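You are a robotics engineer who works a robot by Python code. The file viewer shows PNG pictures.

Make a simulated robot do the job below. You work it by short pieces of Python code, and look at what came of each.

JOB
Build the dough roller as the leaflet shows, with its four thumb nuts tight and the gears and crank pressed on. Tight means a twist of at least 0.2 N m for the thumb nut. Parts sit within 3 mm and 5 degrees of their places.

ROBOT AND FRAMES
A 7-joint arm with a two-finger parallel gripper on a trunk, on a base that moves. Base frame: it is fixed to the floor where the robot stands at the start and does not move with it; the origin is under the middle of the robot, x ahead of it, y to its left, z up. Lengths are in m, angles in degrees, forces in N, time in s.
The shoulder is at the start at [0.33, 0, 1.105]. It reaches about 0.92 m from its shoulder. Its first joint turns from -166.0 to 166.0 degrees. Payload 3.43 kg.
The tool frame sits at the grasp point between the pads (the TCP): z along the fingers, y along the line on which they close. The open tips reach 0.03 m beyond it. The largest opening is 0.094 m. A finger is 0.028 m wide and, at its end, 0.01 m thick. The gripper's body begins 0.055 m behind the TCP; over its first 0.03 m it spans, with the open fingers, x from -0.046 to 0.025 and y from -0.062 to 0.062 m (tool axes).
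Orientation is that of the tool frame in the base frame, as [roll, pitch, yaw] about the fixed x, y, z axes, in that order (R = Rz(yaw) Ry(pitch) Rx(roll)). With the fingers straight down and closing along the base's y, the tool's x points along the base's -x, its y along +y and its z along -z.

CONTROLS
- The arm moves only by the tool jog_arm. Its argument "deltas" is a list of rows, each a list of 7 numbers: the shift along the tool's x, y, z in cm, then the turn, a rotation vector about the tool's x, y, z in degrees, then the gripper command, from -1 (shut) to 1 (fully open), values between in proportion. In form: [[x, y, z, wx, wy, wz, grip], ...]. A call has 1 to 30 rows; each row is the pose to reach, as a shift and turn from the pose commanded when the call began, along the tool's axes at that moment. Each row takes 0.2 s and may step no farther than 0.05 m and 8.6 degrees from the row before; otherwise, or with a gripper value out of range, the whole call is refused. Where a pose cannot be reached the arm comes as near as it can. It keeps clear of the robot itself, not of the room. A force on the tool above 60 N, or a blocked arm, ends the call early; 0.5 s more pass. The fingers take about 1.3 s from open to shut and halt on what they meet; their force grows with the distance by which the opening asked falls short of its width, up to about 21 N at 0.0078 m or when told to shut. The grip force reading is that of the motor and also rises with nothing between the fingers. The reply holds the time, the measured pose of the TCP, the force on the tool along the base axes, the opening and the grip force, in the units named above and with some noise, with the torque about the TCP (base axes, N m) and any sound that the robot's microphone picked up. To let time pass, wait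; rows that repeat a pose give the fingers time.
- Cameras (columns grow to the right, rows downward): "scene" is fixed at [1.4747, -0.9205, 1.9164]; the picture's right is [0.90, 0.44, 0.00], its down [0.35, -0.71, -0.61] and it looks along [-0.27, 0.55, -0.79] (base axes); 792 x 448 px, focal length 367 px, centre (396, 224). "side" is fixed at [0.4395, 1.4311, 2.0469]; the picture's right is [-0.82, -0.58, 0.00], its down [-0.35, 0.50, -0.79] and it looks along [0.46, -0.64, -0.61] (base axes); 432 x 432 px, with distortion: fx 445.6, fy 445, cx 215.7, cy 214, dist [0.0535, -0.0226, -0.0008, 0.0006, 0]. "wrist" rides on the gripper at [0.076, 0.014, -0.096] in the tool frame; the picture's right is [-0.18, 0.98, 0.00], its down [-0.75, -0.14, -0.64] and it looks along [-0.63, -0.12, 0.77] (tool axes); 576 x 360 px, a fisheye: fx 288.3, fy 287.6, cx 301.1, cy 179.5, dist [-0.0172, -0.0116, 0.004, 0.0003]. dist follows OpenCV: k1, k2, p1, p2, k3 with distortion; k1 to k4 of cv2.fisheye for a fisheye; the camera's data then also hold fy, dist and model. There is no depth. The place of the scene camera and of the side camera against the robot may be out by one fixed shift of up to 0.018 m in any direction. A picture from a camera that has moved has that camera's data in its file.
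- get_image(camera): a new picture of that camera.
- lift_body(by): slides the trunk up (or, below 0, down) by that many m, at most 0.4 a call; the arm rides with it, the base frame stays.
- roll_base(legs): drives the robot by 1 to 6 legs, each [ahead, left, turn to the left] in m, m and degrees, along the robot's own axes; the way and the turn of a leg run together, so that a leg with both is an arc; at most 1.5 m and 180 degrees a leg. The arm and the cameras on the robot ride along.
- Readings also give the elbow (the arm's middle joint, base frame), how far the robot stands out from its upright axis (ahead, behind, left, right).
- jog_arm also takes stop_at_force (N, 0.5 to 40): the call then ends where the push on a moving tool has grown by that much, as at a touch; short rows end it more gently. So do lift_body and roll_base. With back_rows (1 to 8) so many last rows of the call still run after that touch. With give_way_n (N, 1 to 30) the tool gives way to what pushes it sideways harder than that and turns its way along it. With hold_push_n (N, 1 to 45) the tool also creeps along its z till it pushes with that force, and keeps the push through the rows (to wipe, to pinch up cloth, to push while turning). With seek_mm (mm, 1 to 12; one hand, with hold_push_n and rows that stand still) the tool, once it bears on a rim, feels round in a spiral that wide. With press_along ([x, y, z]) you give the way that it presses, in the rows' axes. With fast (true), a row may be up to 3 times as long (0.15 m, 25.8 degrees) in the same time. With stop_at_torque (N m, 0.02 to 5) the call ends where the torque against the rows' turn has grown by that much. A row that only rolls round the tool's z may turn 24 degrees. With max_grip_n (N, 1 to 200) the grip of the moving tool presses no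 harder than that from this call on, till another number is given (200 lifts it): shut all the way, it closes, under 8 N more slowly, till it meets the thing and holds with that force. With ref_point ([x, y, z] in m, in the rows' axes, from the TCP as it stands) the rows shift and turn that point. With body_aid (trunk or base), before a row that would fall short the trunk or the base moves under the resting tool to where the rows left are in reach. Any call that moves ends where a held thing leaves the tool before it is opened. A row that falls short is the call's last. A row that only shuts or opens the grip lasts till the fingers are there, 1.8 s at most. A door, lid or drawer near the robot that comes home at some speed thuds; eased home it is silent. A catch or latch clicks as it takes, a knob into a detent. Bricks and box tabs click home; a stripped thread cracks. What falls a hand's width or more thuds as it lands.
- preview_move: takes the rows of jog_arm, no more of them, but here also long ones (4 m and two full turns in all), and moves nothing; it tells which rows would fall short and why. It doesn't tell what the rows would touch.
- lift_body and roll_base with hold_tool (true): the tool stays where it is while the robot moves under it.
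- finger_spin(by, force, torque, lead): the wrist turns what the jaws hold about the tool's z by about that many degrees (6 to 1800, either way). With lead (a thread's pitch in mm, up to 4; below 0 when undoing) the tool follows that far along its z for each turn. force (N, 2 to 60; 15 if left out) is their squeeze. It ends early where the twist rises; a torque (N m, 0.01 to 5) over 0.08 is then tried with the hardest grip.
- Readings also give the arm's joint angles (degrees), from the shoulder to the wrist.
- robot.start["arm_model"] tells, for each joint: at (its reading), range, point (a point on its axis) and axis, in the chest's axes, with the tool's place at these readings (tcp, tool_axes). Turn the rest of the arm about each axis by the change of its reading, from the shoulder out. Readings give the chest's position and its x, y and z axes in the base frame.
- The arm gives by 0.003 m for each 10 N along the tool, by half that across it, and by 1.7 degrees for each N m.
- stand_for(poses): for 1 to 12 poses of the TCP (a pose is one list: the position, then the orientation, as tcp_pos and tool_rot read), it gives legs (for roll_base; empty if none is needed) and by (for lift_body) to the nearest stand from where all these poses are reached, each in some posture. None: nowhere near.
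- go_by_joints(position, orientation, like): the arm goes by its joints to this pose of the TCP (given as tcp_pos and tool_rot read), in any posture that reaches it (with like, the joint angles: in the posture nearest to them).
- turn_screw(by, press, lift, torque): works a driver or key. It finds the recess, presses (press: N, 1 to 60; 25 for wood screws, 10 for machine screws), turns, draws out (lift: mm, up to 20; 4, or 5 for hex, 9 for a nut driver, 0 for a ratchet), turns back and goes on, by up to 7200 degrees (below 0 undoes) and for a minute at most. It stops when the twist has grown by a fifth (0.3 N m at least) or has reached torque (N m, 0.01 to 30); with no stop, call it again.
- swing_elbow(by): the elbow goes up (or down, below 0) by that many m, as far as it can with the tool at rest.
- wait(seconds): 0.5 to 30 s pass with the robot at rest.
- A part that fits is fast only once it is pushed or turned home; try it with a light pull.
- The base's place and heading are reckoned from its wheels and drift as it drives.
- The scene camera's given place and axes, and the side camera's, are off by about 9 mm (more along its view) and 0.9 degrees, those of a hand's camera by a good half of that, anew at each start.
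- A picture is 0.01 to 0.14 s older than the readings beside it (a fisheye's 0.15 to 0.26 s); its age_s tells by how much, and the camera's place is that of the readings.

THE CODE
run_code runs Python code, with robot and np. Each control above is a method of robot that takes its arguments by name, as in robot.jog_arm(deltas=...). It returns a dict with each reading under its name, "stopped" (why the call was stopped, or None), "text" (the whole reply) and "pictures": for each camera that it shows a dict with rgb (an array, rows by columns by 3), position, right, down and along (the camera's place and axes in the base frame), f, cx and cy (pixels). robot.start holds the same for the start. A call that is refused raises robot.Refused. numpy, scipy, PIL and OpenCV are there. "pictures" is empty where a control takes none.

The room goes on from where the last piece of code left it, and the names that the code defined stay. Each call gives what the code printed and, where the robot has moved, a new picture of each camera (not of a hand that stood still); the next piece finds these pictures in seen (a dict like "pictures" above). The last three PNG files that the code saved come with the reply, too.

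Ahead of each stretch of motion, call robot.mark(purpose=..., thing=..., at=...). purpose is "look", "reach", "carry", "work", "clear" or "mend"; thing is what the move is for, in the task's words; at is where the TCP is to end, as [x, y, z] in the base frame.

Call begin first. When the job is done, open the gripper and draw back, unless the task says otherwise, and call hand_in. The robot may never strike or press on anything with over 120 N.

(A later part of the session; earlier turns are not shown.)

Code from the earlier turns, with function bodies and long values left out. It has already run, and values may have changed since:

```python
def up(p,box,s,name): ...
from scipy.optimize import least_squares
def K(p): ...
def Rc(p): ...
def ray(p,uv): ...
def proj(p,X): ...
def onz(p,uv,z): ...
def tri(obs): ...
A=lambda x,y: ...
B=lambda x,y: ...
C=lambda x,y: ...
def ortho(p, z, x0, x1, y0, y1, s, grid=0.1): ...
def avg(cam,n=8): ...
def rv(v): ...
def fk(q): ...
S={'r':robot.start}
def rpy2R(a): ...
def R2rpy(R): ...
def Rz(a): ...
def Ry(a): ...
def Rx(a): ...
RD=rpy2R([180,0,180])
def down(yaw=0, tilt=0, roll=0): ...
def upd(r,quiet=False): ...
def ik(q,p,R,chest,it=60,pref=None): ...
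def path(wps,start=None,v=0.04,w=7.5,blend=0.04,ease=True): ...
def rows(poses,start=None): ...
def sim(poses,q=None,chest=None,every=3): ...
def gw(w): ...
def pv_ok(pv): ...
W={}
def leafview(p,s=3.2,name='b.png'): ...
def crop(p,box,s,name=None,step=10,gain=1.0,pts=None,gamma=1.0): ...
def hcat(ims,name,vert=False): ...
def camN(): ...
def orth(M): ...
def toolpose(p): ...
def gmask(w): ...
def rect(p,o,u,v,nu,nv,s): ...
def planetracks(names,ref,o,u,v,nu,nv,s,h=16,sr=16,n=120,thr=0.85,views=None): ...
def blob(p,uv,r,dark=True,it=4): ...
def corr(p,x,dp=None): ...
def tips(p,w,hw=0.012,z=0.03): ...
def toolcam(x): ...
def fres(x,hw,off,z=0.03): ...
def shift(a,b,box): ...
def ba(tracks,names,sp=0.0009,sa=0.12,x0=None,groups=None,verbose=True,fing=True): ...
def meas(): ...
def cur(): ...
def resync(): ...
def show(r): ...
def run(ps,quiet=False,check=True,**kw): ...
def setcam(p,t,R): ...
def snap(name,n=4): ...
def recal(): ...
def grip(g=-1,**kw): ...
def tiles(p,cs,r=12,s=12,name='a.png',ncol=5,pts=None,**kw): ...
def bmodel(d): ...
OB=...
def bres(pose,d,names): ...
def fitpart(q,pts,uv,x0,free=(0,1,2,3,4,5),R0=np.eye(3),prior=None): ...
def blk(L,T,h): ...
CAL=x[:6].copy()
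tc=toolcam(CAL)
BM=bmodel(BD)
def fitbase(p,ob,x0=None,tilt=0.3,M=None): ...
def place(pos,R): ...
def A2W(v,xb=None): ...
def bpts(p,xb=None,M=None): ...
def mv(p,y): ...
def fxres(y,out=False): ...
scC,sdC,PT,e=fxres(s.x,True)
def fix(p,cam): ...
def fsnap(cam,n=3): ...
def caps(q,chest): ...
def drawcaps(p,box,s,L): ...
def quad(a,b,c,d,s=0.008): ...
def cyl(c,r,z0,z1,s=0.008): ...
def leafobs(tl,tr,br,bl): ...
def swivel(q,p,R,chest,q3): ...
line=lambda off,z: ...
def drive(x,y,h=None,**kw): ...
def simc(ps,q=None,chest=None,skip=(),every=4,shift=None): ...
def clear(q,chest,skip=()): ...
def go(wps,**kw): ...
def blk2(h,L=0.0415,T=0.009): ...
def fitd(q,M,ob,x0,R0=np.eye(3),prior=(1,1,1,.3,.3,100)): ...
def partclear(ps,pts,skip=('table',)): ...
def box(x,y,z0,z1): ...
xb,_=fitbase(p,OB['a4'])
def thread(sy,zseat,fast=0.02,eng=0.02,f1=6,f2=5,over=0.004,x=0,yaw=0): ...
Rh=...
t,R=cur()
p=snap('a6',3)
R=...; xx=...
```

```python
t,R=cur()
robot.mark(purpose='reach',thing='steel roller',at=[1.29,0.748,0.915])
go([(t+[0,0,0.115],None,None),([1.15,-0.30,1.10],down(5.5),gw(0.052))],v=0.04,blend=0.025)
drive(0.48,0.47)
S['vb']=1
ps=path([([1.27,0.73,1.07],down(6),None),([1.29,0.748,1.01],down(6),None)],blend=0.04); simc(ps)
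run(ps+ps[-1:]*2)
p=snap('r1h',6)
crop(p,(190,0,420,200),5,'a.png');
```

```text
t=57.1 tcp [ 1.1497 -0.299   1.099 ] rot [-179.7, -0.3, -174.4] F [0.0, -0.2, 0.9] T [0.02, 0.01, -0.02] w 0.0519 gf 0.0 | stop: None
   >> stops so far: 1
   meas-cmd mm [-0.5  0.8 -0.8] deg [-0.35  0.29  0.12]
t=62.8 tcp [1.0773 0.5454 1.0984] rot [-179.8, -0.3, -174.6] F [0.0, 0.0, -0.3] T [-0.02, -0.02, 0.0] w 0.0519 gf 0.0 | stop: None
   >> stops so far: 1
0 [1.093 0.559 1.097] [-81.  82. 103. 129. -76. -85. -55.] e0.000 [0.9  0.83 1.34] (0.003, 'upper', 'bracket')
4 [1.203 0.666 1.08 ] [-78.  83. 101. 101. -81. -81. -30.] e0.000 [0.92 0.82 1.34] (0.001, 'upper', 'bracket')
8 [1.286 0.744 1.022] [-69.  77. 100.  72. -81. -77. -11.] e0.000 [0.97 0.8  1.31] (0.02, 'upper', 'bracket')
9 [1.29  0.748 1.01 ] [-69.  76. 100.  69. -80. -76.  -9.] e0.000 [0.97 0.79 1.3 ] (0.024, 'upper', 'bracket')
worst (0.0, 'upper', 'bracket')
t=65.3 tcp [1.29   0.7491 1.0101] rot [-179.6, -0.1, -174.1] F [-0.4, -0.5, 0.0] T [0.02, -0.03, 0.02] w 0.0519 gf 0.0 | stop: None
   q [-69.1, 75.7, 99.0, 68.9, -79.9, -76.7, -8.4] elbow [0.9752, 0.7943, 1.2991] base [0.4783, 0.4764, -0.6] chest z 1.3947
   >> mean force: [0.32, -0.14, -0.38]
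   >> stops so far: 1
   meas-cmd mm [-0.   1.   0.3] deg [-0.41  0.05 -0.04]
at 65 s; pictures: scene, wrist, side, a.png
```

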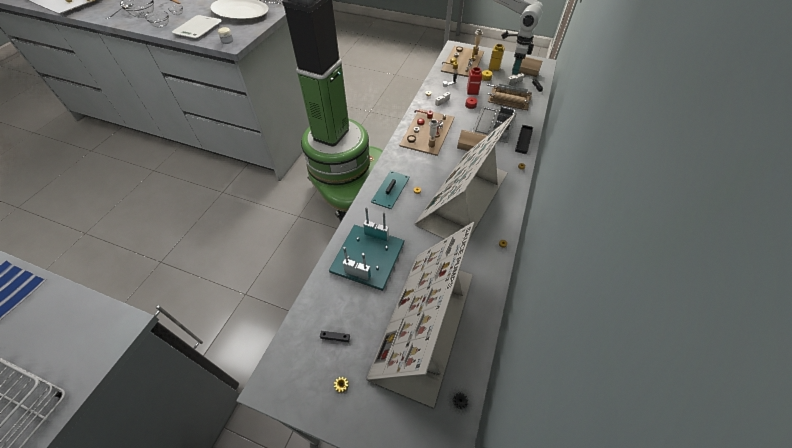

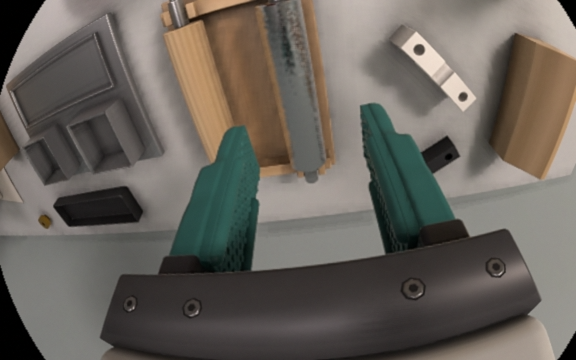

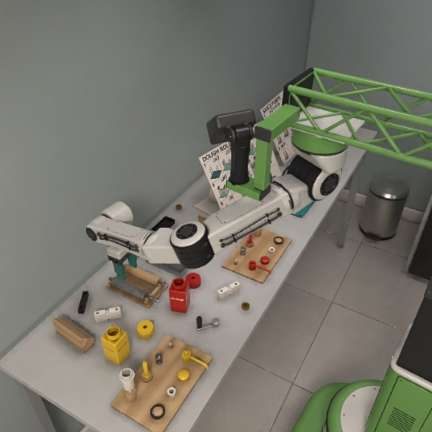

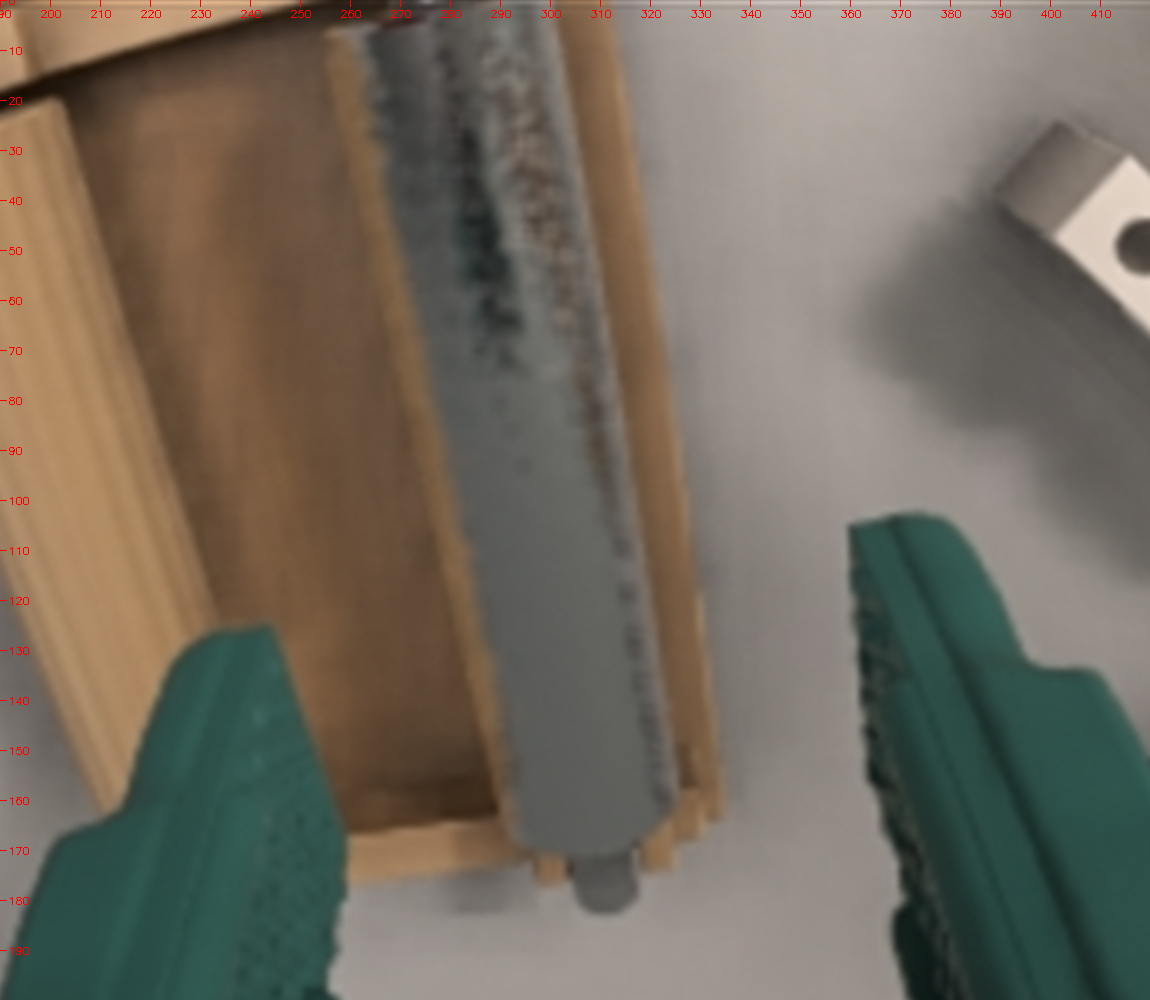

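```python
hcat([hcat([crop(sdC,(100,255,175,315),11,step=5),crop(W['over0'],(450,85,500,160),9,step=5)],None),hcat([crop(scC,(480,75,535,115),14,step=5),crop(p,(150,0,310,60),5)],None)],'a.png',True)
hw=onz(p,[blob(p,(418.5,49),8),blob(p,(462.5,96.5),7)],0.896); print(hw,np.linalg.norm(hw[0]-hw[1]),hw-[PT['w2a'],PT['w2b']])
```

```text
[[1.2683 0.8357 0.896 ]
 [1.3073 0.8813 0.896 ]] 0.06006917105645924 [[ 0.0065 -0.0089  0.0008]
 [ 0.0086 -0.0091  0.0001]]
at 65 s; pictures: a.png
```

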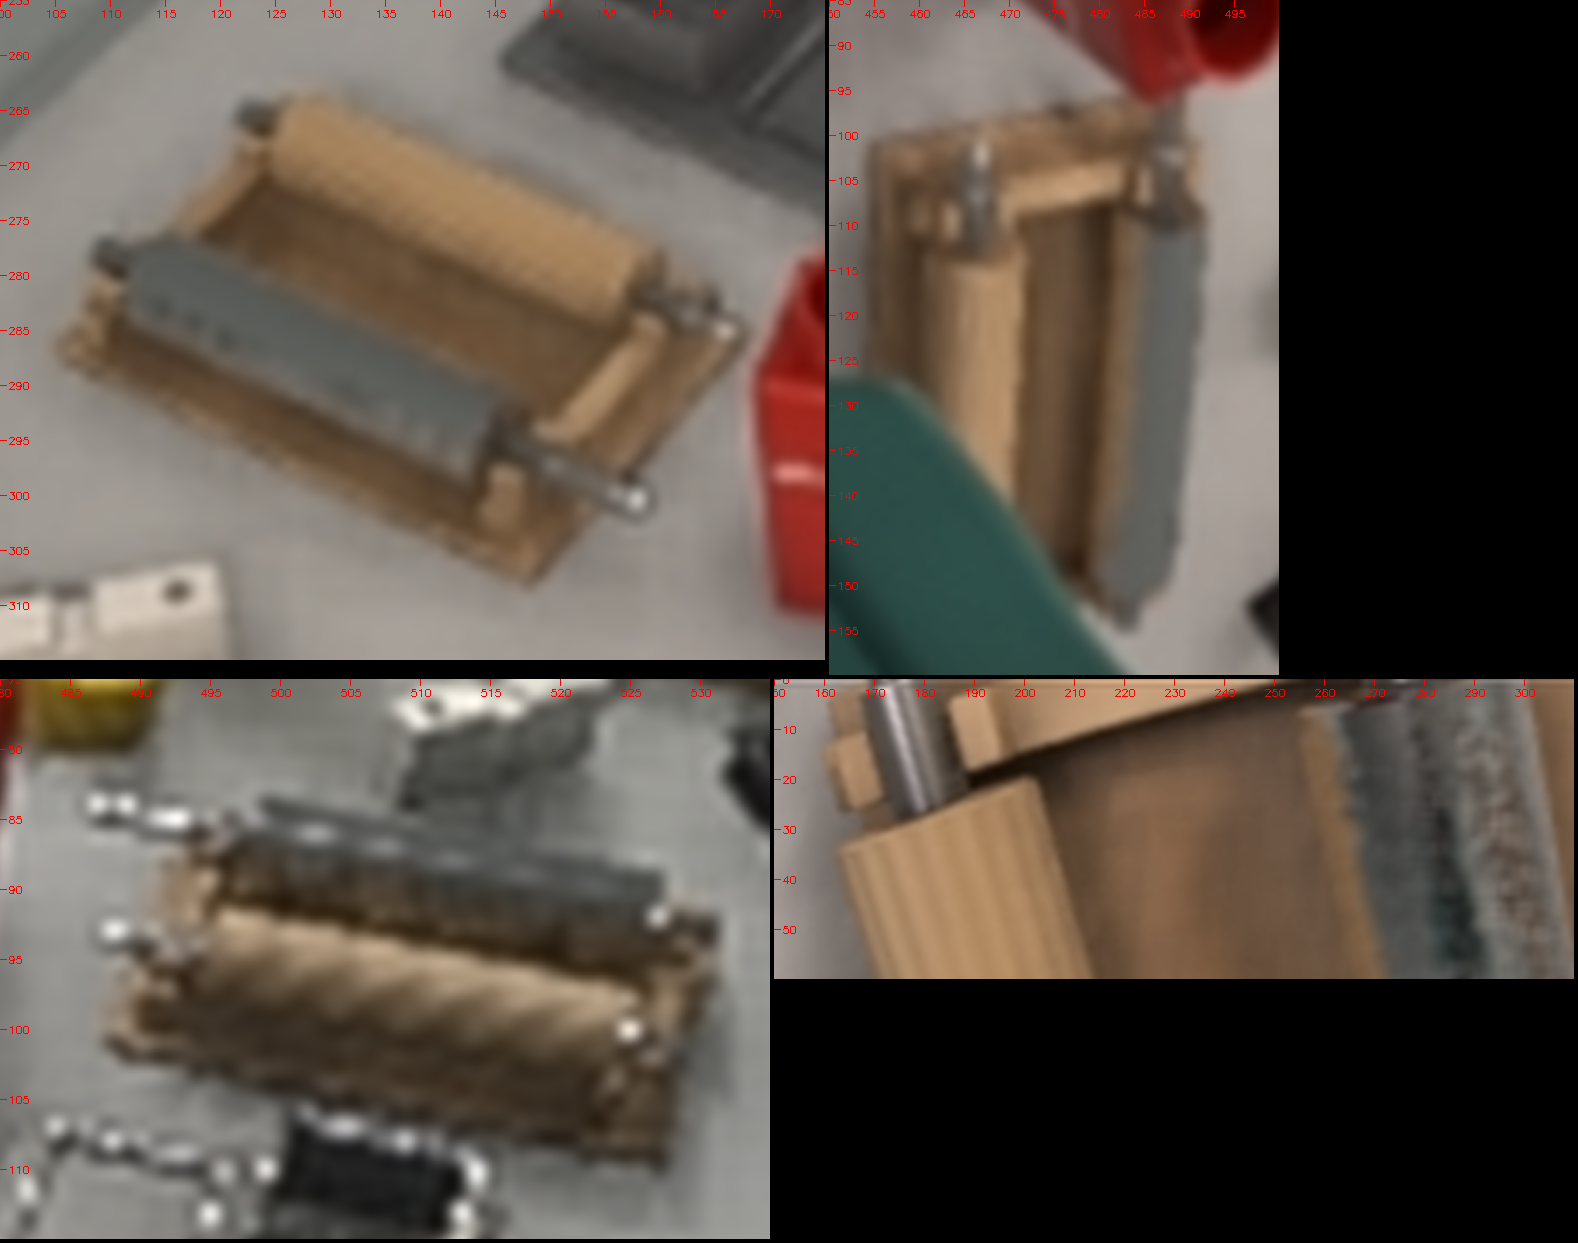

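```python
def cylfit(q,L,Rr,z=None,r=None,x0=None):
    # axis through (x0,y,z) with yaw; silhouette points L (image left) and Rr
    def f(y):
        zz=y[2] if z is None else z; rr=y[3] if r is None else r
        a=np.array([np.cos(y[1]),np.sin(y[1]),0]); n0=np.array([-np.sin(x0[2]),np.cos(x0[2]),0]); c=np.array([x0[0],x0[1],zz])+n0*y[0]; out=[]
        for pts,sg in((L,1),(Rr,-1)):
            for uv in pts:
                d=ray(q,uv); n=np.cross(a,d); n/=np.linalg.norm(n); out.append((abs((c-q['position'])@n)-rr)*1000)
        return np.r_[out,(y[2]-0.896)*.01,(y[3]-0.014)*.01]
    s=least_squares(f,[0,x0[2],0.896,0.014],x_scale=[.001,.01,.001,.001]); y=s.x
    c=np.array([x0[0],x0[1],y[2] if z is None else z])+np.array([-np.sin(x0[2]),np.cos(x0[2]),0])*y[0]
    print('c',c,'yaw %.2f'%np.degrees(y[1]),'r',y[3] if r is None else r,s.fun[:-2].round(2)); return c,np.array([np.cos(y[1]),np.sin(y[1]),0]),(y[3] if r is None else r)
def along(q,uv,c,a,r):
    # where the ray first meets the cylinder of radius r (or passes nearest), along the axis
    d=ray(q,uv);o=q['position']-c; dp=d-a*(d@a);op=o-a*(o@a); A_=dp@dp;B_=op@dp;C_=op@op-r*r; D=B_*B_-A_*C_
    t=(-B_-np.sqrt(max(D,0)))/A_; return (o+t*d)@a
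c,a,rr=cylfit(p,[(255.5,8),(268,68),(281,128),(289.5,161)],[(301,2),(311.5,60),(321,120),(326,158)],z=0.896,x0=(1.297,0.74,0.1))
print('body near',along(p,(266,5.5),c,a,rr),along(p,(275,3.5),c,a,rr),'far',along(p,(310,170.5),c,a,rr),'shaft end',along(p,(311,182.5),c,a,0.005))
c2,a2,r2=cylfit(p,[(163.3,34.5),(170.5,58),(190,115),(209,160)],[(202.5,20),(213.5,58),(233,120)],z=0.896,x0=(1.30,0.67,0.1))
print('wood near',along(p,(183,27),c2,a2,r2))
cs,as_,rs=cylfit(p,[(304.3,175)],[(317.5,175)],z=0.896,x0=(1.38,0.75,0.1))
for uv in[(158,300.3),(146.5,294.7),(108.7,277.8)]: print(onz(sdC,uv,0.896)+[0.0075,-0.009,0],(onz(sdC,uv,0.896)+[0.0075,-0.009,0]-c)@a)
for uv in[(166,284.8),(158,281.3),(121.7,265.2)]: print(onz(sdC,uv,0.896)+[0.0075,-0.009,0],(onz(sdC,uv,0.896)+[0.0075,-0.009,0]-c2)@a2)
```

```text
c [1.2969 0.7405 0.896 ] yaw 4.42 r 0.015844681495975774 [-0.53  0.06  0.58 -0.11 -0.45  0.04  0.33  0.08]
body near -0.06682598885811433 -0.06707927300990905 far 0.06735223803614028 shaft end 0.08955293734603492
c [1.3    0.6704 0.896 ] yaw 4.54 r 0.015464602985511234 [-0.37 -0.12  0.58 -0.09 -0.26 -0.05  0.31]
wood near -0.06476266275502454
c [1.3803 0.7475 0.896 ] yaw -3.56 r 0.005987075486457046 [-0. -0.]
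[1.1804 0.7303 0.896 ] -0.11697845164552109
[1.2281 0.7341 0.896 ] -0.0691336593686513
[1.3885 0.752  0.896 ] 0.0921790396658829
[1.2037 0.662  0.896 ] -0.09664474626793902
[1.237  0.6655 0.896 ] -0.06318984454253425
[1.3959 0.6812 0.896 ] 0.09648080967912101
at 65 s; pictures: none, as the robot has not moved
```

```python
c,a,rr=cylfit(p,[(255.5,8),(268,68),(281,128),(289.5,161)],[(301,2),(311.5,60),(321,120),(326,158)],z=0.899,x0=(1.297,0.74,0.1))
n_,f_=along(p,(270,4.5),c,a,rr),along(p,(310,170.5),c,a,rr); cb=c+a*(n_+f_)/2; print(n_,f_,cb)
yaw=np.degrees(np.arctan2(a[1],a[0])); g=cb-a*0.006+[0,0,0.017]
S['vb']=0
go([(g+[0,0,0.04],down(yaw),None),(g,None,None)],v=0.028,blend=0.02); grip(-1)
S['held']=(cur()[1].T@(cb-cur()[0]),cur()[1].T@Rz(yaw))
robot.mark(purpose='carry',thing='steel roller',at=[1.11,-0.36,0.958])
go([(g+[0,0,0.13],None,None),([1.17,0.52,1.09],down(50),None)],v=0.04,blend=0.05,hold=1)
p=snap('r1g',3)
crop(p,(200,0,420,280),3.5,'a.png',step=20);
```

```text
c [1.2969 0.7408 0.899 ] yaw 4.42 r 0.015611138629997181 [-0.52  0.06  0.57 -0.11 -0.44  0.04  0.32  0.08]
-0.06718816208554225 0.0652057648545739 [1.2959 0.7407 0.899 ]
t=66.7 tcp [1.2898 0.7405 0.9157] rot [-179.7, 0.0, -175.4] F [0.1, 0.6, 1.1] T [0.0, 0.01, 0.01] w 0.0519 gf 0.1 | stop: None
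   >> stops so far: 1
   meas-cmd mm [-0.1  0.   0.3] deg [-0.27 -0.06  0.17]
t=67.7 tcp [1.289  0.7418 0.9148] rot [-179.7, -0.1, -175.4] F [-1.2, -0.2, -0.7] T [0.0, -0.04, 0.01] w 0.0313 gf 20.9 | stop: None
   >> mean force: [0.23, 0.37, 0.04]
   >> stops so far: 1
   meas-cmd mm [-0.9  0.9 -0. ] deg [-0.32  0.05  0.17]
t=70.7 tcp [1.1709 0.5211 1.0908] rot [-180.0, -0.1, -130.1] F [0.3, -0.7, -4.3] T [-0.03, 0.0, 0.03] w 0.0316 gf 21.3 | stop: None
   >> stops so far: 1
   meas-cmd mm [1.2 0.6 0.4] deg [-0.09  0.04 -0.09]
at 71 s; pictures: scene, wrist, side, a.png
```

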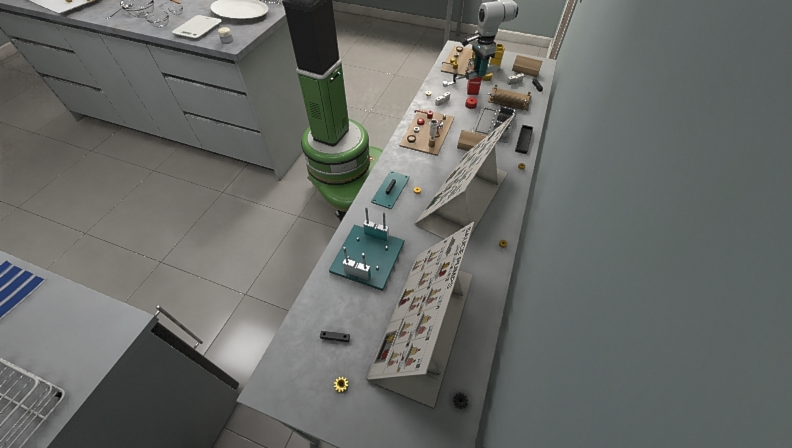

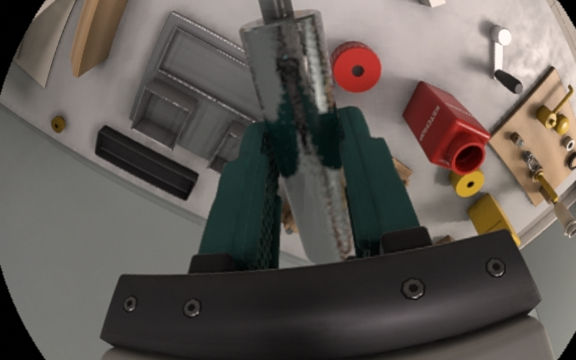

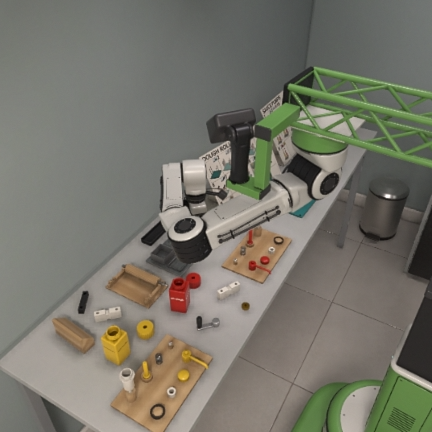

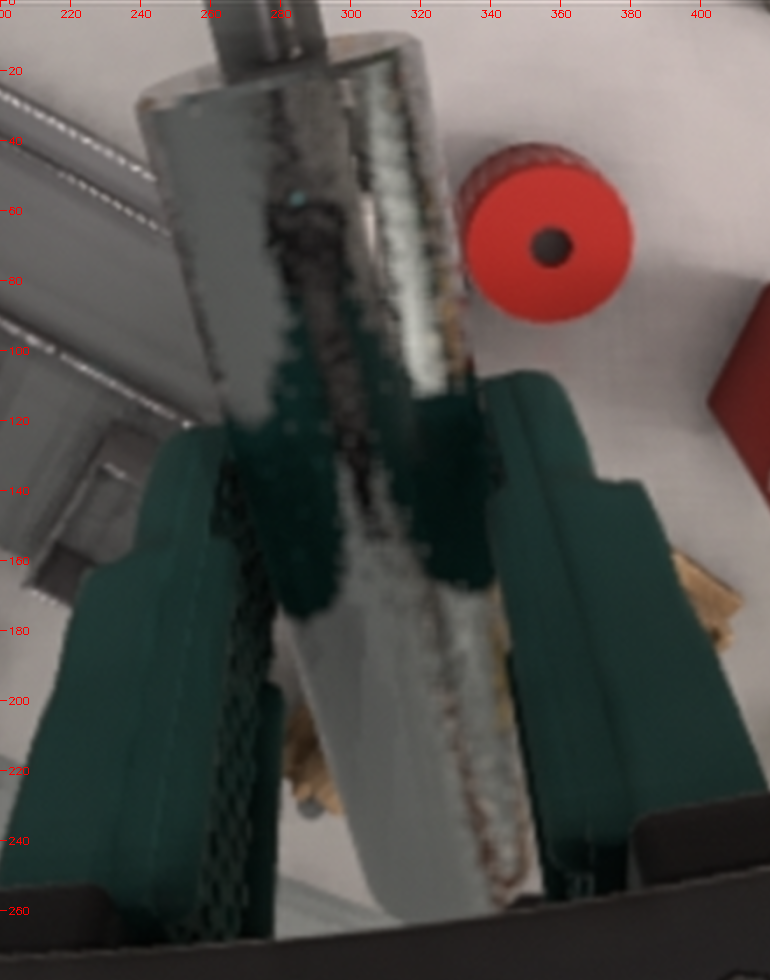

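```python
def toolview(p):
    q=dict(p); t=toolcam(CAL)
    for k in('position','right','down','along'): q[k]=RD.T@t[k]   # 'level hand' frame: x ahead, y left, z up, origin TCP
    return q
q=toolview(p)
def cylfit3(q,L,Rr,r,x0=(0,-0.017,0,0)):
    def geo(y): return np.array([0,y[0],y[1]]),Rz(y[2])@Ry(y[3])@np.array([1,0,0])
    def f(y):
        c,a=geo(y);out=[]
        for uv in L+Rr:
            d=ray(q,uv); n=np.cross(a,d); n/=np.linalg.norm(n); out.append((abs((c-q['position'])@n)-r)*1000)
        return np.r_[out,(y[1]-x0[1])*100,y[3]*.3]
    s=least_squares(f,x0,x_scale=[.001,.001,1,1]); print(s.x,s.fun.round(2)); return geo(s.x)
c,a=cylfit3(q,[(238.8,30),(249.5,75),(262.5,120),(289,200),(304,250)],[(320,14),(328.5,60),(336.5,105),(352.5,245)],0.016)
print('near',along(q,(279,22.3),c,a,0.016),'far',along(q,(345,257.5),c,a,0.016))
print('shaft',cylfit3(q,[(260,4),(262.5,20)],[(290.5,2),(293,15)],0.006,x0=(0,c[2],0,0)))
drive(0.42,-0.33)
ps=path([([1.11,-0.355,1.07],down(95.2),None)]); simc(ps); run(ps+ps[-1:]*2)
p=snap('a7',6); S['asm']=S['asm0'].copy()
crop(p,(100,0,500,270),3.6,'a.png',step=20,pts=list(bpts(p).values()));
```

```text
[ 0.0001 -0.0239  0.1601  0.3353] [-0.5   0.29  0.43 -0.48 -0.02 -0.22 -0.11  0.27 -0.21 -0.69  0.1 ]
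near -0.05965027497136406 far 0.07780470513240269
[-0.004  -0.0261 -3.4386 -0.2764] [-0.18 -0.04 -0.21 -0.   -0.22 -0.08]
shaft (array([ 0.    , -0.004 , -0.0261]), array([ 0.9982, -0.06  ,  0.0048]))
t=75.5 tcp [ 1.1183 -0.2924  1.0903] rot [180.0, -0.1, -131.3] F [-0.8, -0.6, -4.4] T [-0.06, -0.01, 0.01] w 0.0316 gf 21.0 | stop: None
   >> stops so far: 1
0 [ 1.118 -0.298  1.089] [ -66.   77.   98.  117.  -75.  -89. -104.] e0.000 [ 0.94 -0.02  1.31] (0.022, 'upper', 'bracket')
4 [ 1.113 -0.335  1.077] [ -61.   74.   98.  117.  -72.  -91. -138.] e0.000 [ 0.96 -0.04  1.29] (0.035, 'upper', 'bracket')
7 [ 1.11  -0.355  1.07 ] [ -59.   71.   97.  117.  -70.  -92. -155.] e0.000 [ 0.97 -0.06  1.27] (0.044, 'upper', 'bracket')
worst (0.022, 'upper', 'bracket')
t=77.5 tcp [ 1.1095 -0.3542  1.0688] rot [180.0, -0.1, -84.9] F [-0.2, 0.5, -3.3] T [-0.06, -0.02, 0.01] w 0.0316 gf 21.0 | stop: None
   >> mean force: [0.01, -0.19, -4.87]
   >> stops so far: 1
   meas-cmd mm [ 0.2 -0.2 -0.4] deg [-0.14  0.   -0.1 ]
at 78 s; pictures: scene, wrist, side, a.png
```

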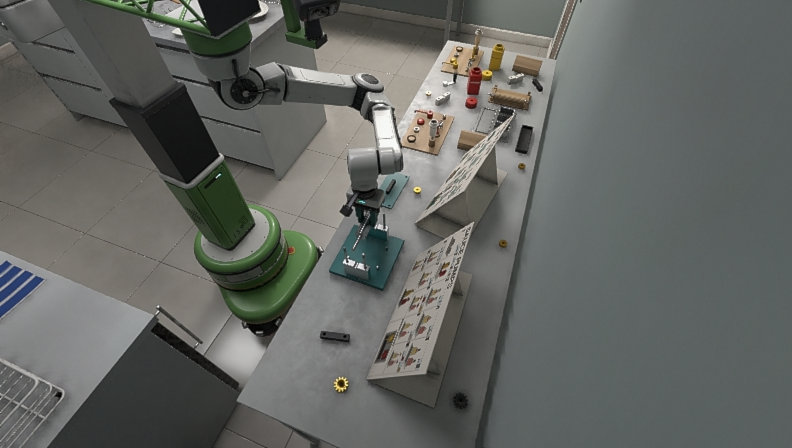

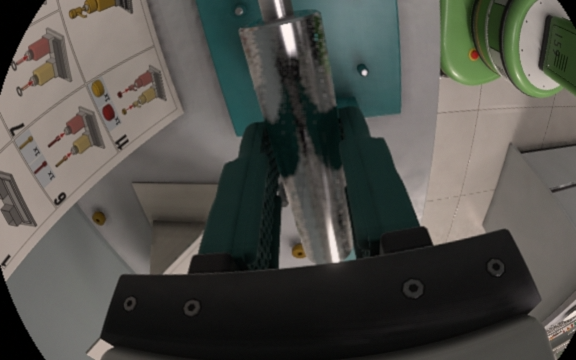

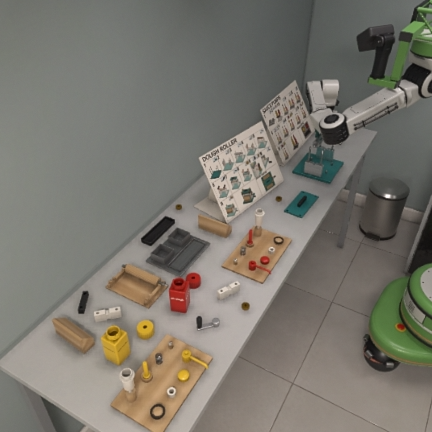

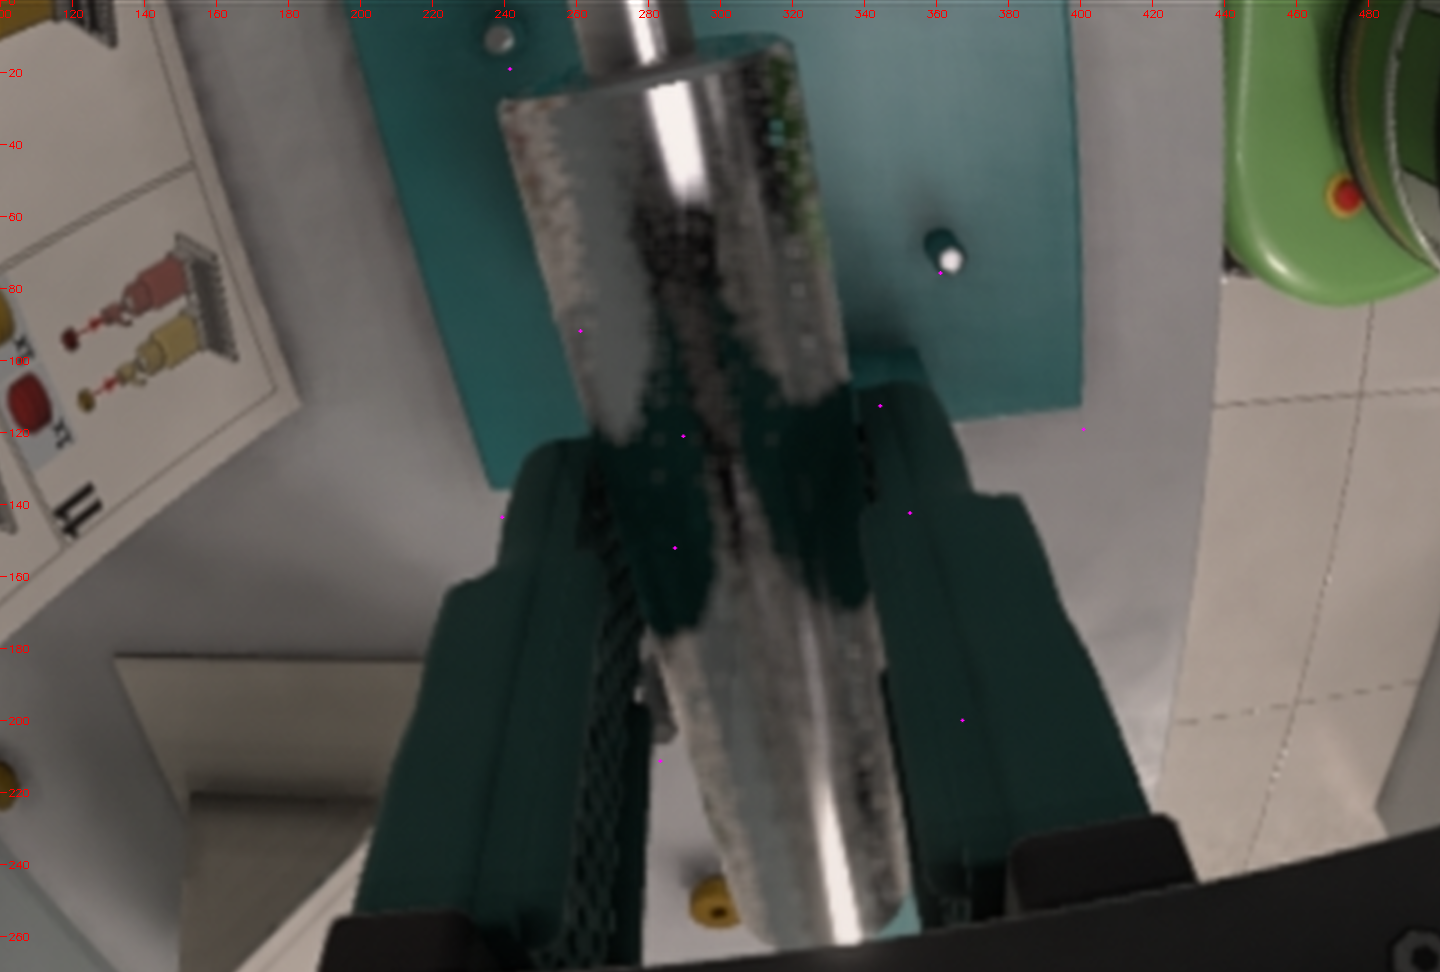

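```python
tiles(p,[(400,112),(236,135),(362,70),(239,11),(355,97),(284,200),(240,28),(319,12),(345,255),(310,257)],r=13,gamma=.7);
```

```text
at 78 s; pictures: a.png
```

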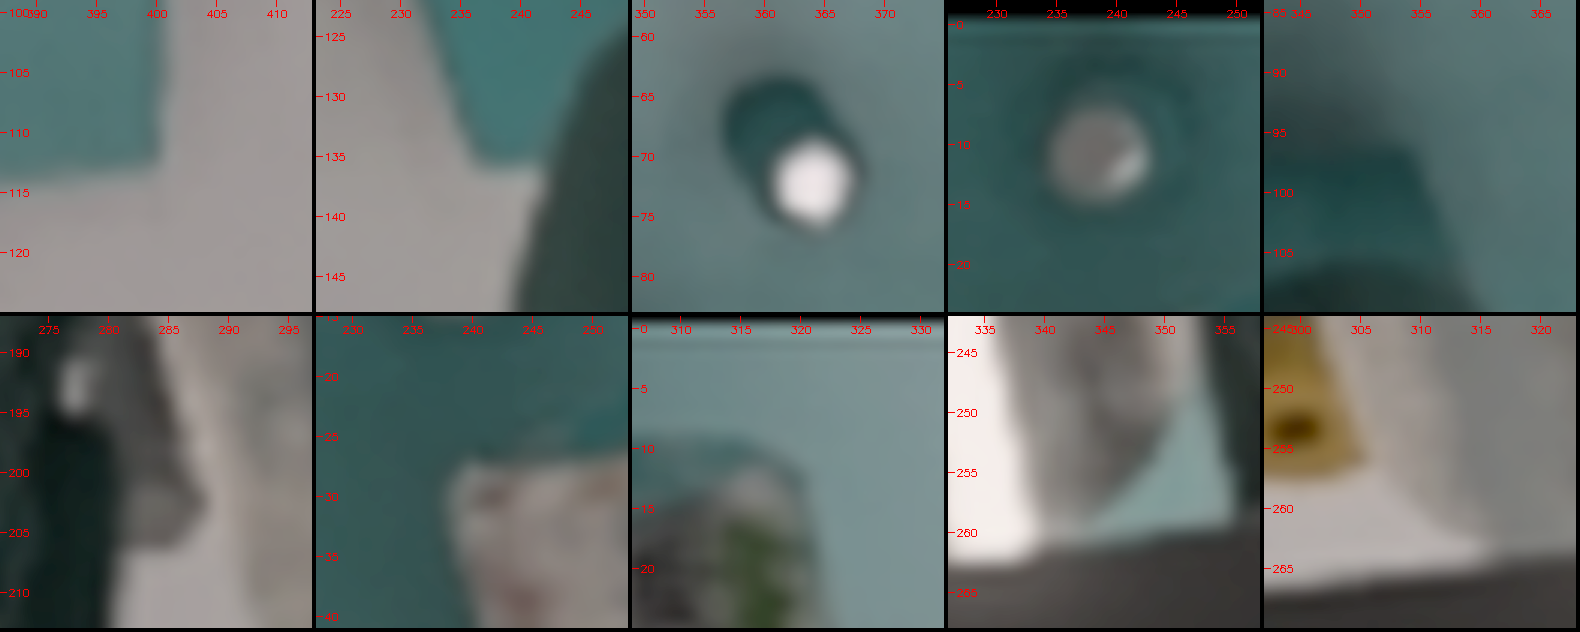

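```python
x4,_=fitbase(W['a4'],OB['a4'])
for k,uv in(('pinfl',(409.7,77)),('pinfr',(344.6,85.2))):
    s=least_squares(lambda h:proj(W['a4'],A2W(BM[k]+[0,0,h[0]],x4))-uv,[0.01]); print(k,s.x,s.fun)
PH=0.0135
for k in('nl','nr','fl','fr'): BM['ptop'+k]=BM['pin'+k]+[0,0,PH]
BM['b1nl']=np.array([-0.0415,0.071,0])
xb,_=fitbase(p,dict(cornl=(400.3,112.7),corfl=(235.9,135.9),pinnl=(360.8,67.5),ptopnl=(364,72.3),ptopfr=(238.4,11),tipfl=(284,203.7),b1nl=(354.5,96.3))); S['asm']=xb
q=toolview(p)
c,a=cylfit3(q,[(237.8,30),(249.3,75),(262.5,120),(288.3,200),(305.5,255)],[(320.3,14),(328.5,60),(336.5,105),(352.5,245)],0.0158,x0=(0,-0.021,0,0))
n_,f_=along(q,(279,22.3),c,a,0.0158),along(q,(345,258.5),c,a,0.0158); print(n_,f_)
cb=c+a*(n_+f_)/2; S['held']=(RD@cb,RD@Rz(np.degrees(np.arctan2(a[1],a[0]))))
t2,Rt=place(A2W([0,0,0.0605]),Rz(xb[5]+90)); print(t2,R2rpy(Rt),cur()[0])
```

```text
base [ 1.1087 -0.359   0.879   0.1294  0.4665  5.4029] rms 0.38 max 0.72
pinfl [0.0139] [ 0.1085 -0.1029]
pinfr [0.0152] [-0.0867  0.0334]
base [ 1.1072 -0.3725  0.8823 -0.5493 -0.332   4.0035] rms 0.36 max 0.83
[ 0.0002 -0.0221  0.1453  0.4714] [-0.28  0.23  0.29 -0.24 -0.05 -0.1  -0.09  0.29 -0.15 -0.11  0.14]
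-0.059905647611854955 0.0767534019981062
[ 1.1076 -0.3804  0.965 ] [180.       0.     -86.1418] [ 1.11  -0.355  1.07 ]
at 78 s; pictures: none, as the robot has not moved
```

```python
OB['a7']=dict(cornl=(400.3,112.7),corfl=(235.9,135.9),pinnl=(360.8,67.5),ptopnl=(364,72.3),ptopfr=(238.4,11),tipfl=(284,203.7))
OB['c0']=dict(tipfr=(87.6,63),footfr=(139.6,34.3),footnr=(109.7,29),cornr=(82,35.4),corfr=(173.5,52.3),pinfr=(156,12.3))
OB['a4'].update(ptopfl=(409.7,77),ptopfr=(344.6,85.2))
OB['a3']=dict(ptopnl=(216,43.7),ptopfr=(171,198.5),pinnl=(222.5,37.7),pinfr=(174.3,187.5))
OB['a6']=dict(ptopfl=(474.2,146.3),pinfl=(466.3,137),corfl=(508.5,166),ptopnl=(487.7,7.3),ptopnr=(362.7,7),h1nr=(295.7,84.8),h1fl=(554,151))
def bmodel(d):
    a,b,H,c,e,A_,B_,ph,h1=d; M={}
    for sx,nx in((-1,'n'),(1,'f')):
        for sy,ny in((1,'l'),(-1,'r')):
            k=nx+ny; M['tip'+k]=[sx*a,sy*b,H];M['foot'+k]=[sx*a,sy*b,0];M['pin'+k]=[sx*c,sy*e,0];M['cor'+k]=[sx*A_,sy*B_,0];M['ptop'+k]=[sx*c,sy*e,ph];M['h1'+k]=[sx*a,sy*b,h1]
    return {k:np.array(v,float) for k,v in M.items()}
def calib(ST,x0,show=True):
    names=list(ST); ns=max(ST.values())+1
    d0=np.array([0.03,0.08,0.1355,0.052,0.040,0.0935,0.0972,0.0145,0.0605]); ds=np.array([.0001,.0001,.002,.001,.001,.001,.001,.002,.001])
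    def f(x,det=False):
        M=bmodel(d0+x[9:18]); r=[]; n0=20+4*ns
        for j,n in enumerate(names):
            dp=x[n0+6*j:n0+6*j+6]; q=corr(W[n],x[:6],dp); b=x[20+4*ST[n]:24+4*ST[n]]
            R=rv([x[18],x[19],0])@rv([0,0,b[3]+0.09])
            e=(proj(q,np.array([[1.108,-0.362,0.881]+b[:3]+R@M[k] for k in OB[n]]))-np.array(list(OB[n].values()))).ravel()
            if det: print(n,'rms %.2f'%e.std(),(dp[:3]*1000).round(1),np.degrees(dp[3:]).round(2))
            r+=[e/0.3,dp[:3]/0.0009,dp[3:]/np.radians(.15)]
        r+=[x[9:18]/ds,x[18:20]/np.radians(0.15),x[6:9]/[.001,.002,.001],fres(x[:6],0.014+x[6],x[7],0.03+x[8])/0.6,(x[:6]-x0)/np.r_[.002,.002,.002,np.radians([.15,.25,.15])]]
        return np.concatenate(r)
    x=np.zeros(20+4*ns+6*len(names)); x[:6]=x0
    s=least_squares(f,x,x_scale=0.001,loss='soft_l1',f_scale=2); f(s.x,True); cov=np.sqrt(np.diag(np.linalg.inv(s.jac.T@s.jac)))
    print('dt',s.x[:3]*1000,cov[:3]*1000,'drot',np.degrees(s.x[3:6]),np.degrees(cov[3:6]),'fing',s.x[6:9]*1000,'dims',d0+s.x[9:18],'tilt',np.degrees(s.x[18:20]))
    return s.x[:6],d0+s.x[9:18]
CAL1=CAL.copy()
cal,dims=calib(dict(over0=0,a1=0,a2=0,a3=0,c0=1,a4=1,a6=1,a7=2),CAL1)
```

```text
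over0 rms 0.78 [-0.2  0.1  0.5] [ 0.05  0.09 -0.04]
a1 rms 0.20 [ 0.1  0.4 -0.8] [-0.1  -0.03 -0.06]
a2 rms 0.12 [-0.   0.5 -0. ] [-0.05 -0.11 -0.  ]
a3 rms 0.51 [ 0.1 -1.2  0.3] [-0.04 -0.02  0.05]
c0 rms 0.27 [ 0.5 -0.1  0.1] [0.05 0.03 0.02]
a4 rms 0.24 [-0.6  0.2  1. ] [-0.09  0.   -0.12]
a6 rms 0.44 [ 0.1 -0.1 -1.2] [ 0.07 -0.03  0.14]
a7 rms 0.25 [-0. -0.  0.] [0.13 0.2  0.  ]
dt [-2.821  -3.9061  8.0123] [0.6875 0.2855 1.2477] drot [-0.4888 -0.34    0.261 ] [0.0837 0.114  0.0993] fing [-0.2004  1.4215 -0.329 ] dims [0.0299 0.08   0.1358 0.052  0.0399 0.0934 0.0974 0.0141 0.0591] tilt [-0.0168 -0.0909]
at 78 s; pictures: none, as the robot has not moved
```

```python
CAL=cal.copy(); recal(); tc=toolcam(CAL); BD=dims.copy(); BD[0]=0.03; BD[8]=0.0595; BM=bmodel(BD); BM['b1nl']=np.array([-0.0415,0.071,0])
p=W['a7']
xb,_=fitbase(p,OB['a7'],tilt=0.15); S['asm']=xb
q=toolview(p)
c,a=cylfit3(q,[(237.8,30),(249.3,75),(262.5,120),(288.3,200),(305.5,255)],[(320.3,14),(328.5,60),(336.5,105),(352.5,245)],0.0158,x0=(0,-0.021,0,0))
n_,f_=along(q,(279,22.3),c,a,0.0158),along(q,(345,258.5),c,a,0.0158); print(n_,f_)
cb=c+a*(n_+f_)/2; S['held']=(RD@cb,RD@Rz(np.degrees(np.arctan2(a[1],a[0]))))
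t2,Rt=place(A2W([0,0,0.0595]),Rz(xb[5]+90)); print(t2,R2rpy(Rt),cur()[0])
go([(t2+[0,0,0.085],Rt,None),(t2+[0,0,0.03],Rt,None)],v=0.025,blend=0.02,hold=2)
p=snap('a8',5)
crop(p,(130,0,480,270),4,'a.png',step=20,pts=list(bpts(p).values()));
```

```text
base [ 1.107  -0.3716  0.8811 -0.1503 -0.27    3.867 ] rms 0.26 max 0.50
[ 0.0002 -0.0229  0.0592  0.1778] [-0.31  0.2   0.28 -0.23 -0.02 -0.13 -0.11  0.28 -0.12 -0.19  0.05]
-0.06041941968916536 0.07662845034389996
[ 1.1075 -0.3795  0.9635] [180.       0.     -86.1921] [ 1.11  -0.355  1.07 ]
t=79.6 tcp [ 1.1087 -0.3791  0.9937] rot [179.7, -0.2, -86.2] F [0.3, 0.0, -4.1] T [-0.06, -0.01, 0.01] w 0.0316 gf 21.0 | stop: None
   >> mean force: [-0.05, -0.17, -4.68]
   >> stops so far: 1
   meas-cmd mm [0.4 0.2 0.1] deg [-0.29  0.19  0.  ]
at 80 s; pictures: scene, wrist, side, a.png
```

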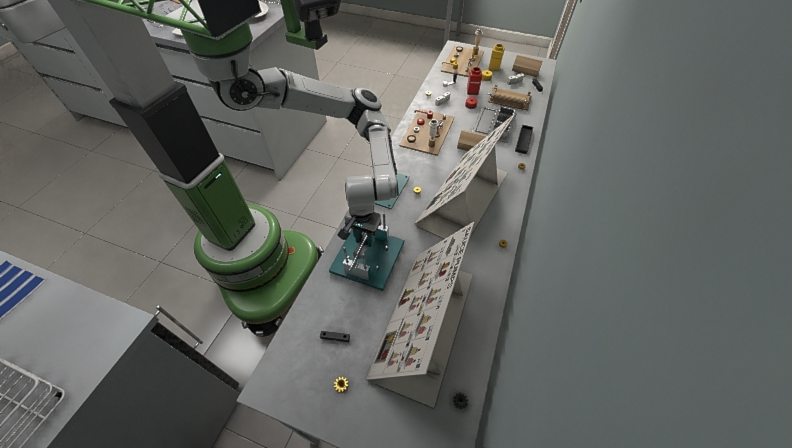

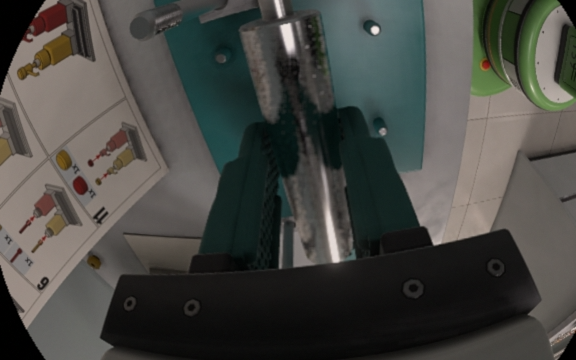

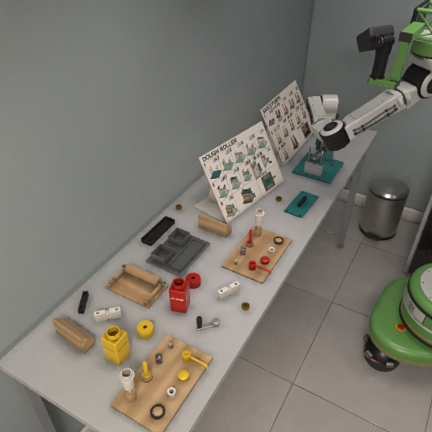

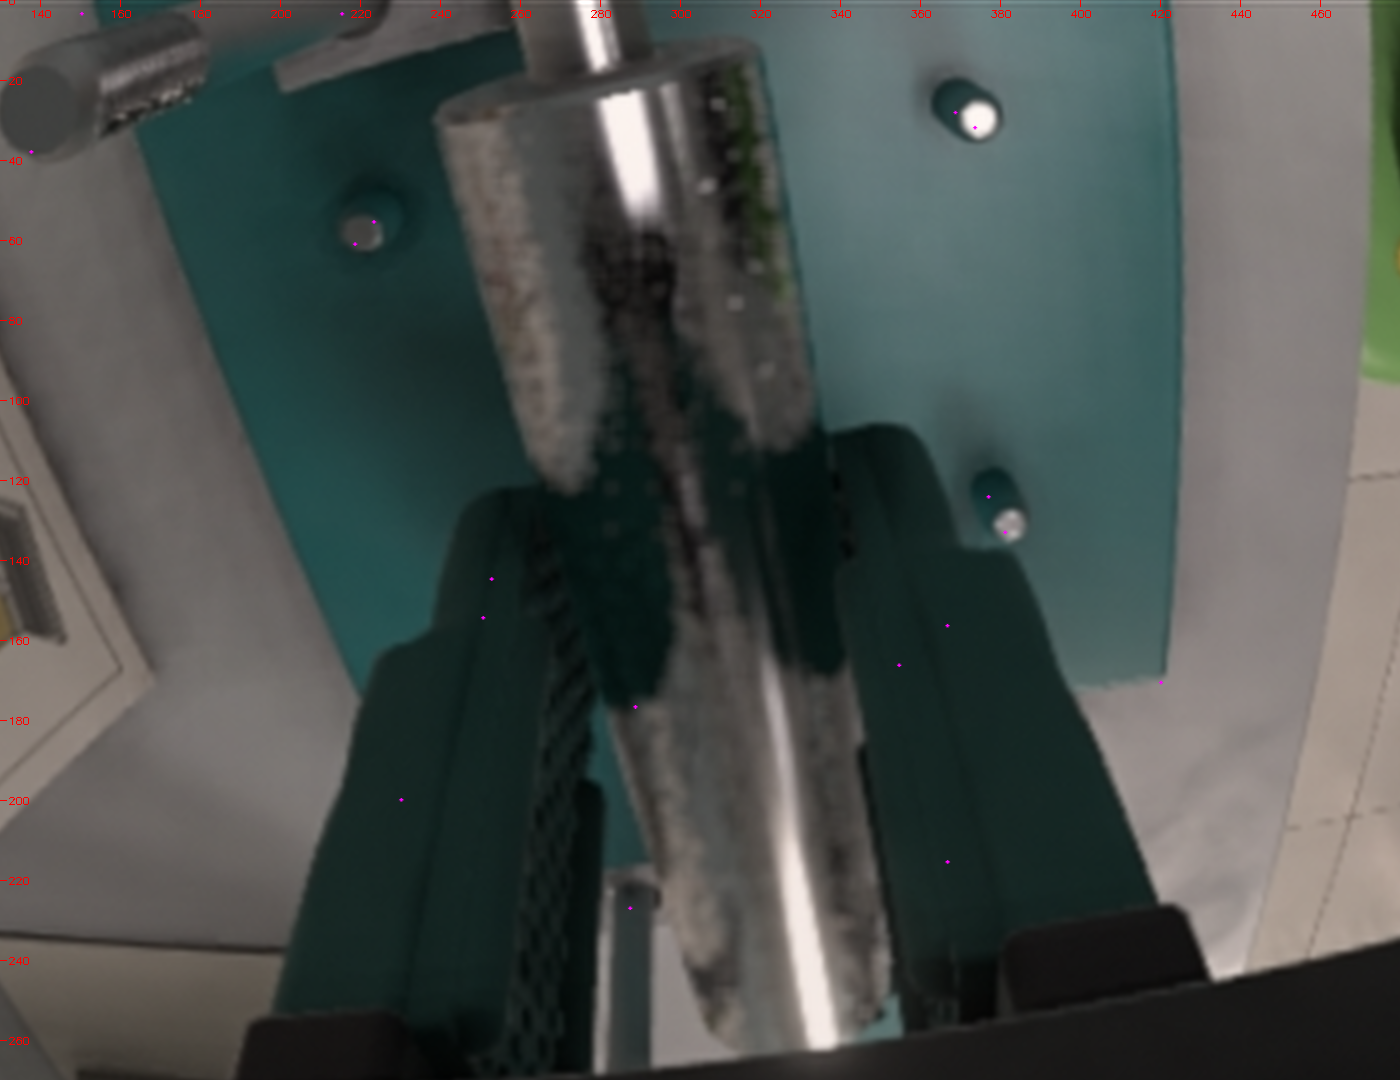

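```python
OB['a8']=dict(tipfr=(140,27.5),ptopfr=(220.3,57.8),pinfr=(224.3,53),ptopnr=(374.7,29.6),pinnr=(369.3,25.8),ptopnl=(382.4,131),pinnl=(378.3,121.5),cornl=(421.3,169.3),h1fl=(288.3,225))
xb,_=fitbase(p,OB['a8'],tilt=0.15); S['asm']=xb
def W2A(X_,xb=None):
    xb=S['asm'] if xb is None else xb
    return (np.array(X_)-xb[:3])@rv(np.radians(xb[3:]))
print('right block inner edge',W2A(onz(p,[(200.5,22.8),(257,7.5)],xb[2]+0.0595)),'left',W2A(onz(p,[(283,217),(292,216)],xb[2]+0.0595)))
t2,Rt=place(A2W([0,0,0.0595]),Rz(xb[5]+90)); print(t2,R2rpy(Rt),cur()[0])
go([(t2+[0,0,0.02],Rt,None)],v=0.012,quiet=True)
r=go([(t2-[0,0,0.004],Rt,None)],v=0.005,stop_at_force=7); print('above seat',(cur()[0]-t2)*1000)
p=snap('a9',3)
```

```text
base [ 1.106  -0.3731  0.8802  0.211  -0.1124  3.8889] rms 0.25 max 0.61
right block inner edge [[ 0.0414 -0.0708  0.0597]
 [ 0.0123 -0.0702  0.0597]] left [[0.0319 0.071  0.0592]
 [0.0252 0.0712 0.0592]]
[ 1.1067 -0.3814  0.9626] [180.       0.     -86.1702] [ 1.1075 -0.3795  0.9935]
t=82.2 tcp [ 1.1078 -0.3813  0.9631] rot [180.0, -0.2, -86.0] F [-0.7, 0.2, -4.9] T [-0.04, 0.01, 0.06] w 0.0316 gf 20.7 | stop: stopped in row 7: the force on the tool changed by as much as was asked; the commanded pose now lies on the row's line, as far along as the tool got
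   >> stops so far: 1
   >> stopped in row 7: the force on the tool changed by as much as was asked; the commanded pose now lies on the row's line, as far along as the tool got
   meas-cmd mm [ 0.9 -0.4  5.2] deg [-0.19  0.05  0.06]
   (resynced)
above seat [ 0.8618 -0.4345  1.2203]
at 82 s; pictures: scene, wrist, side
```

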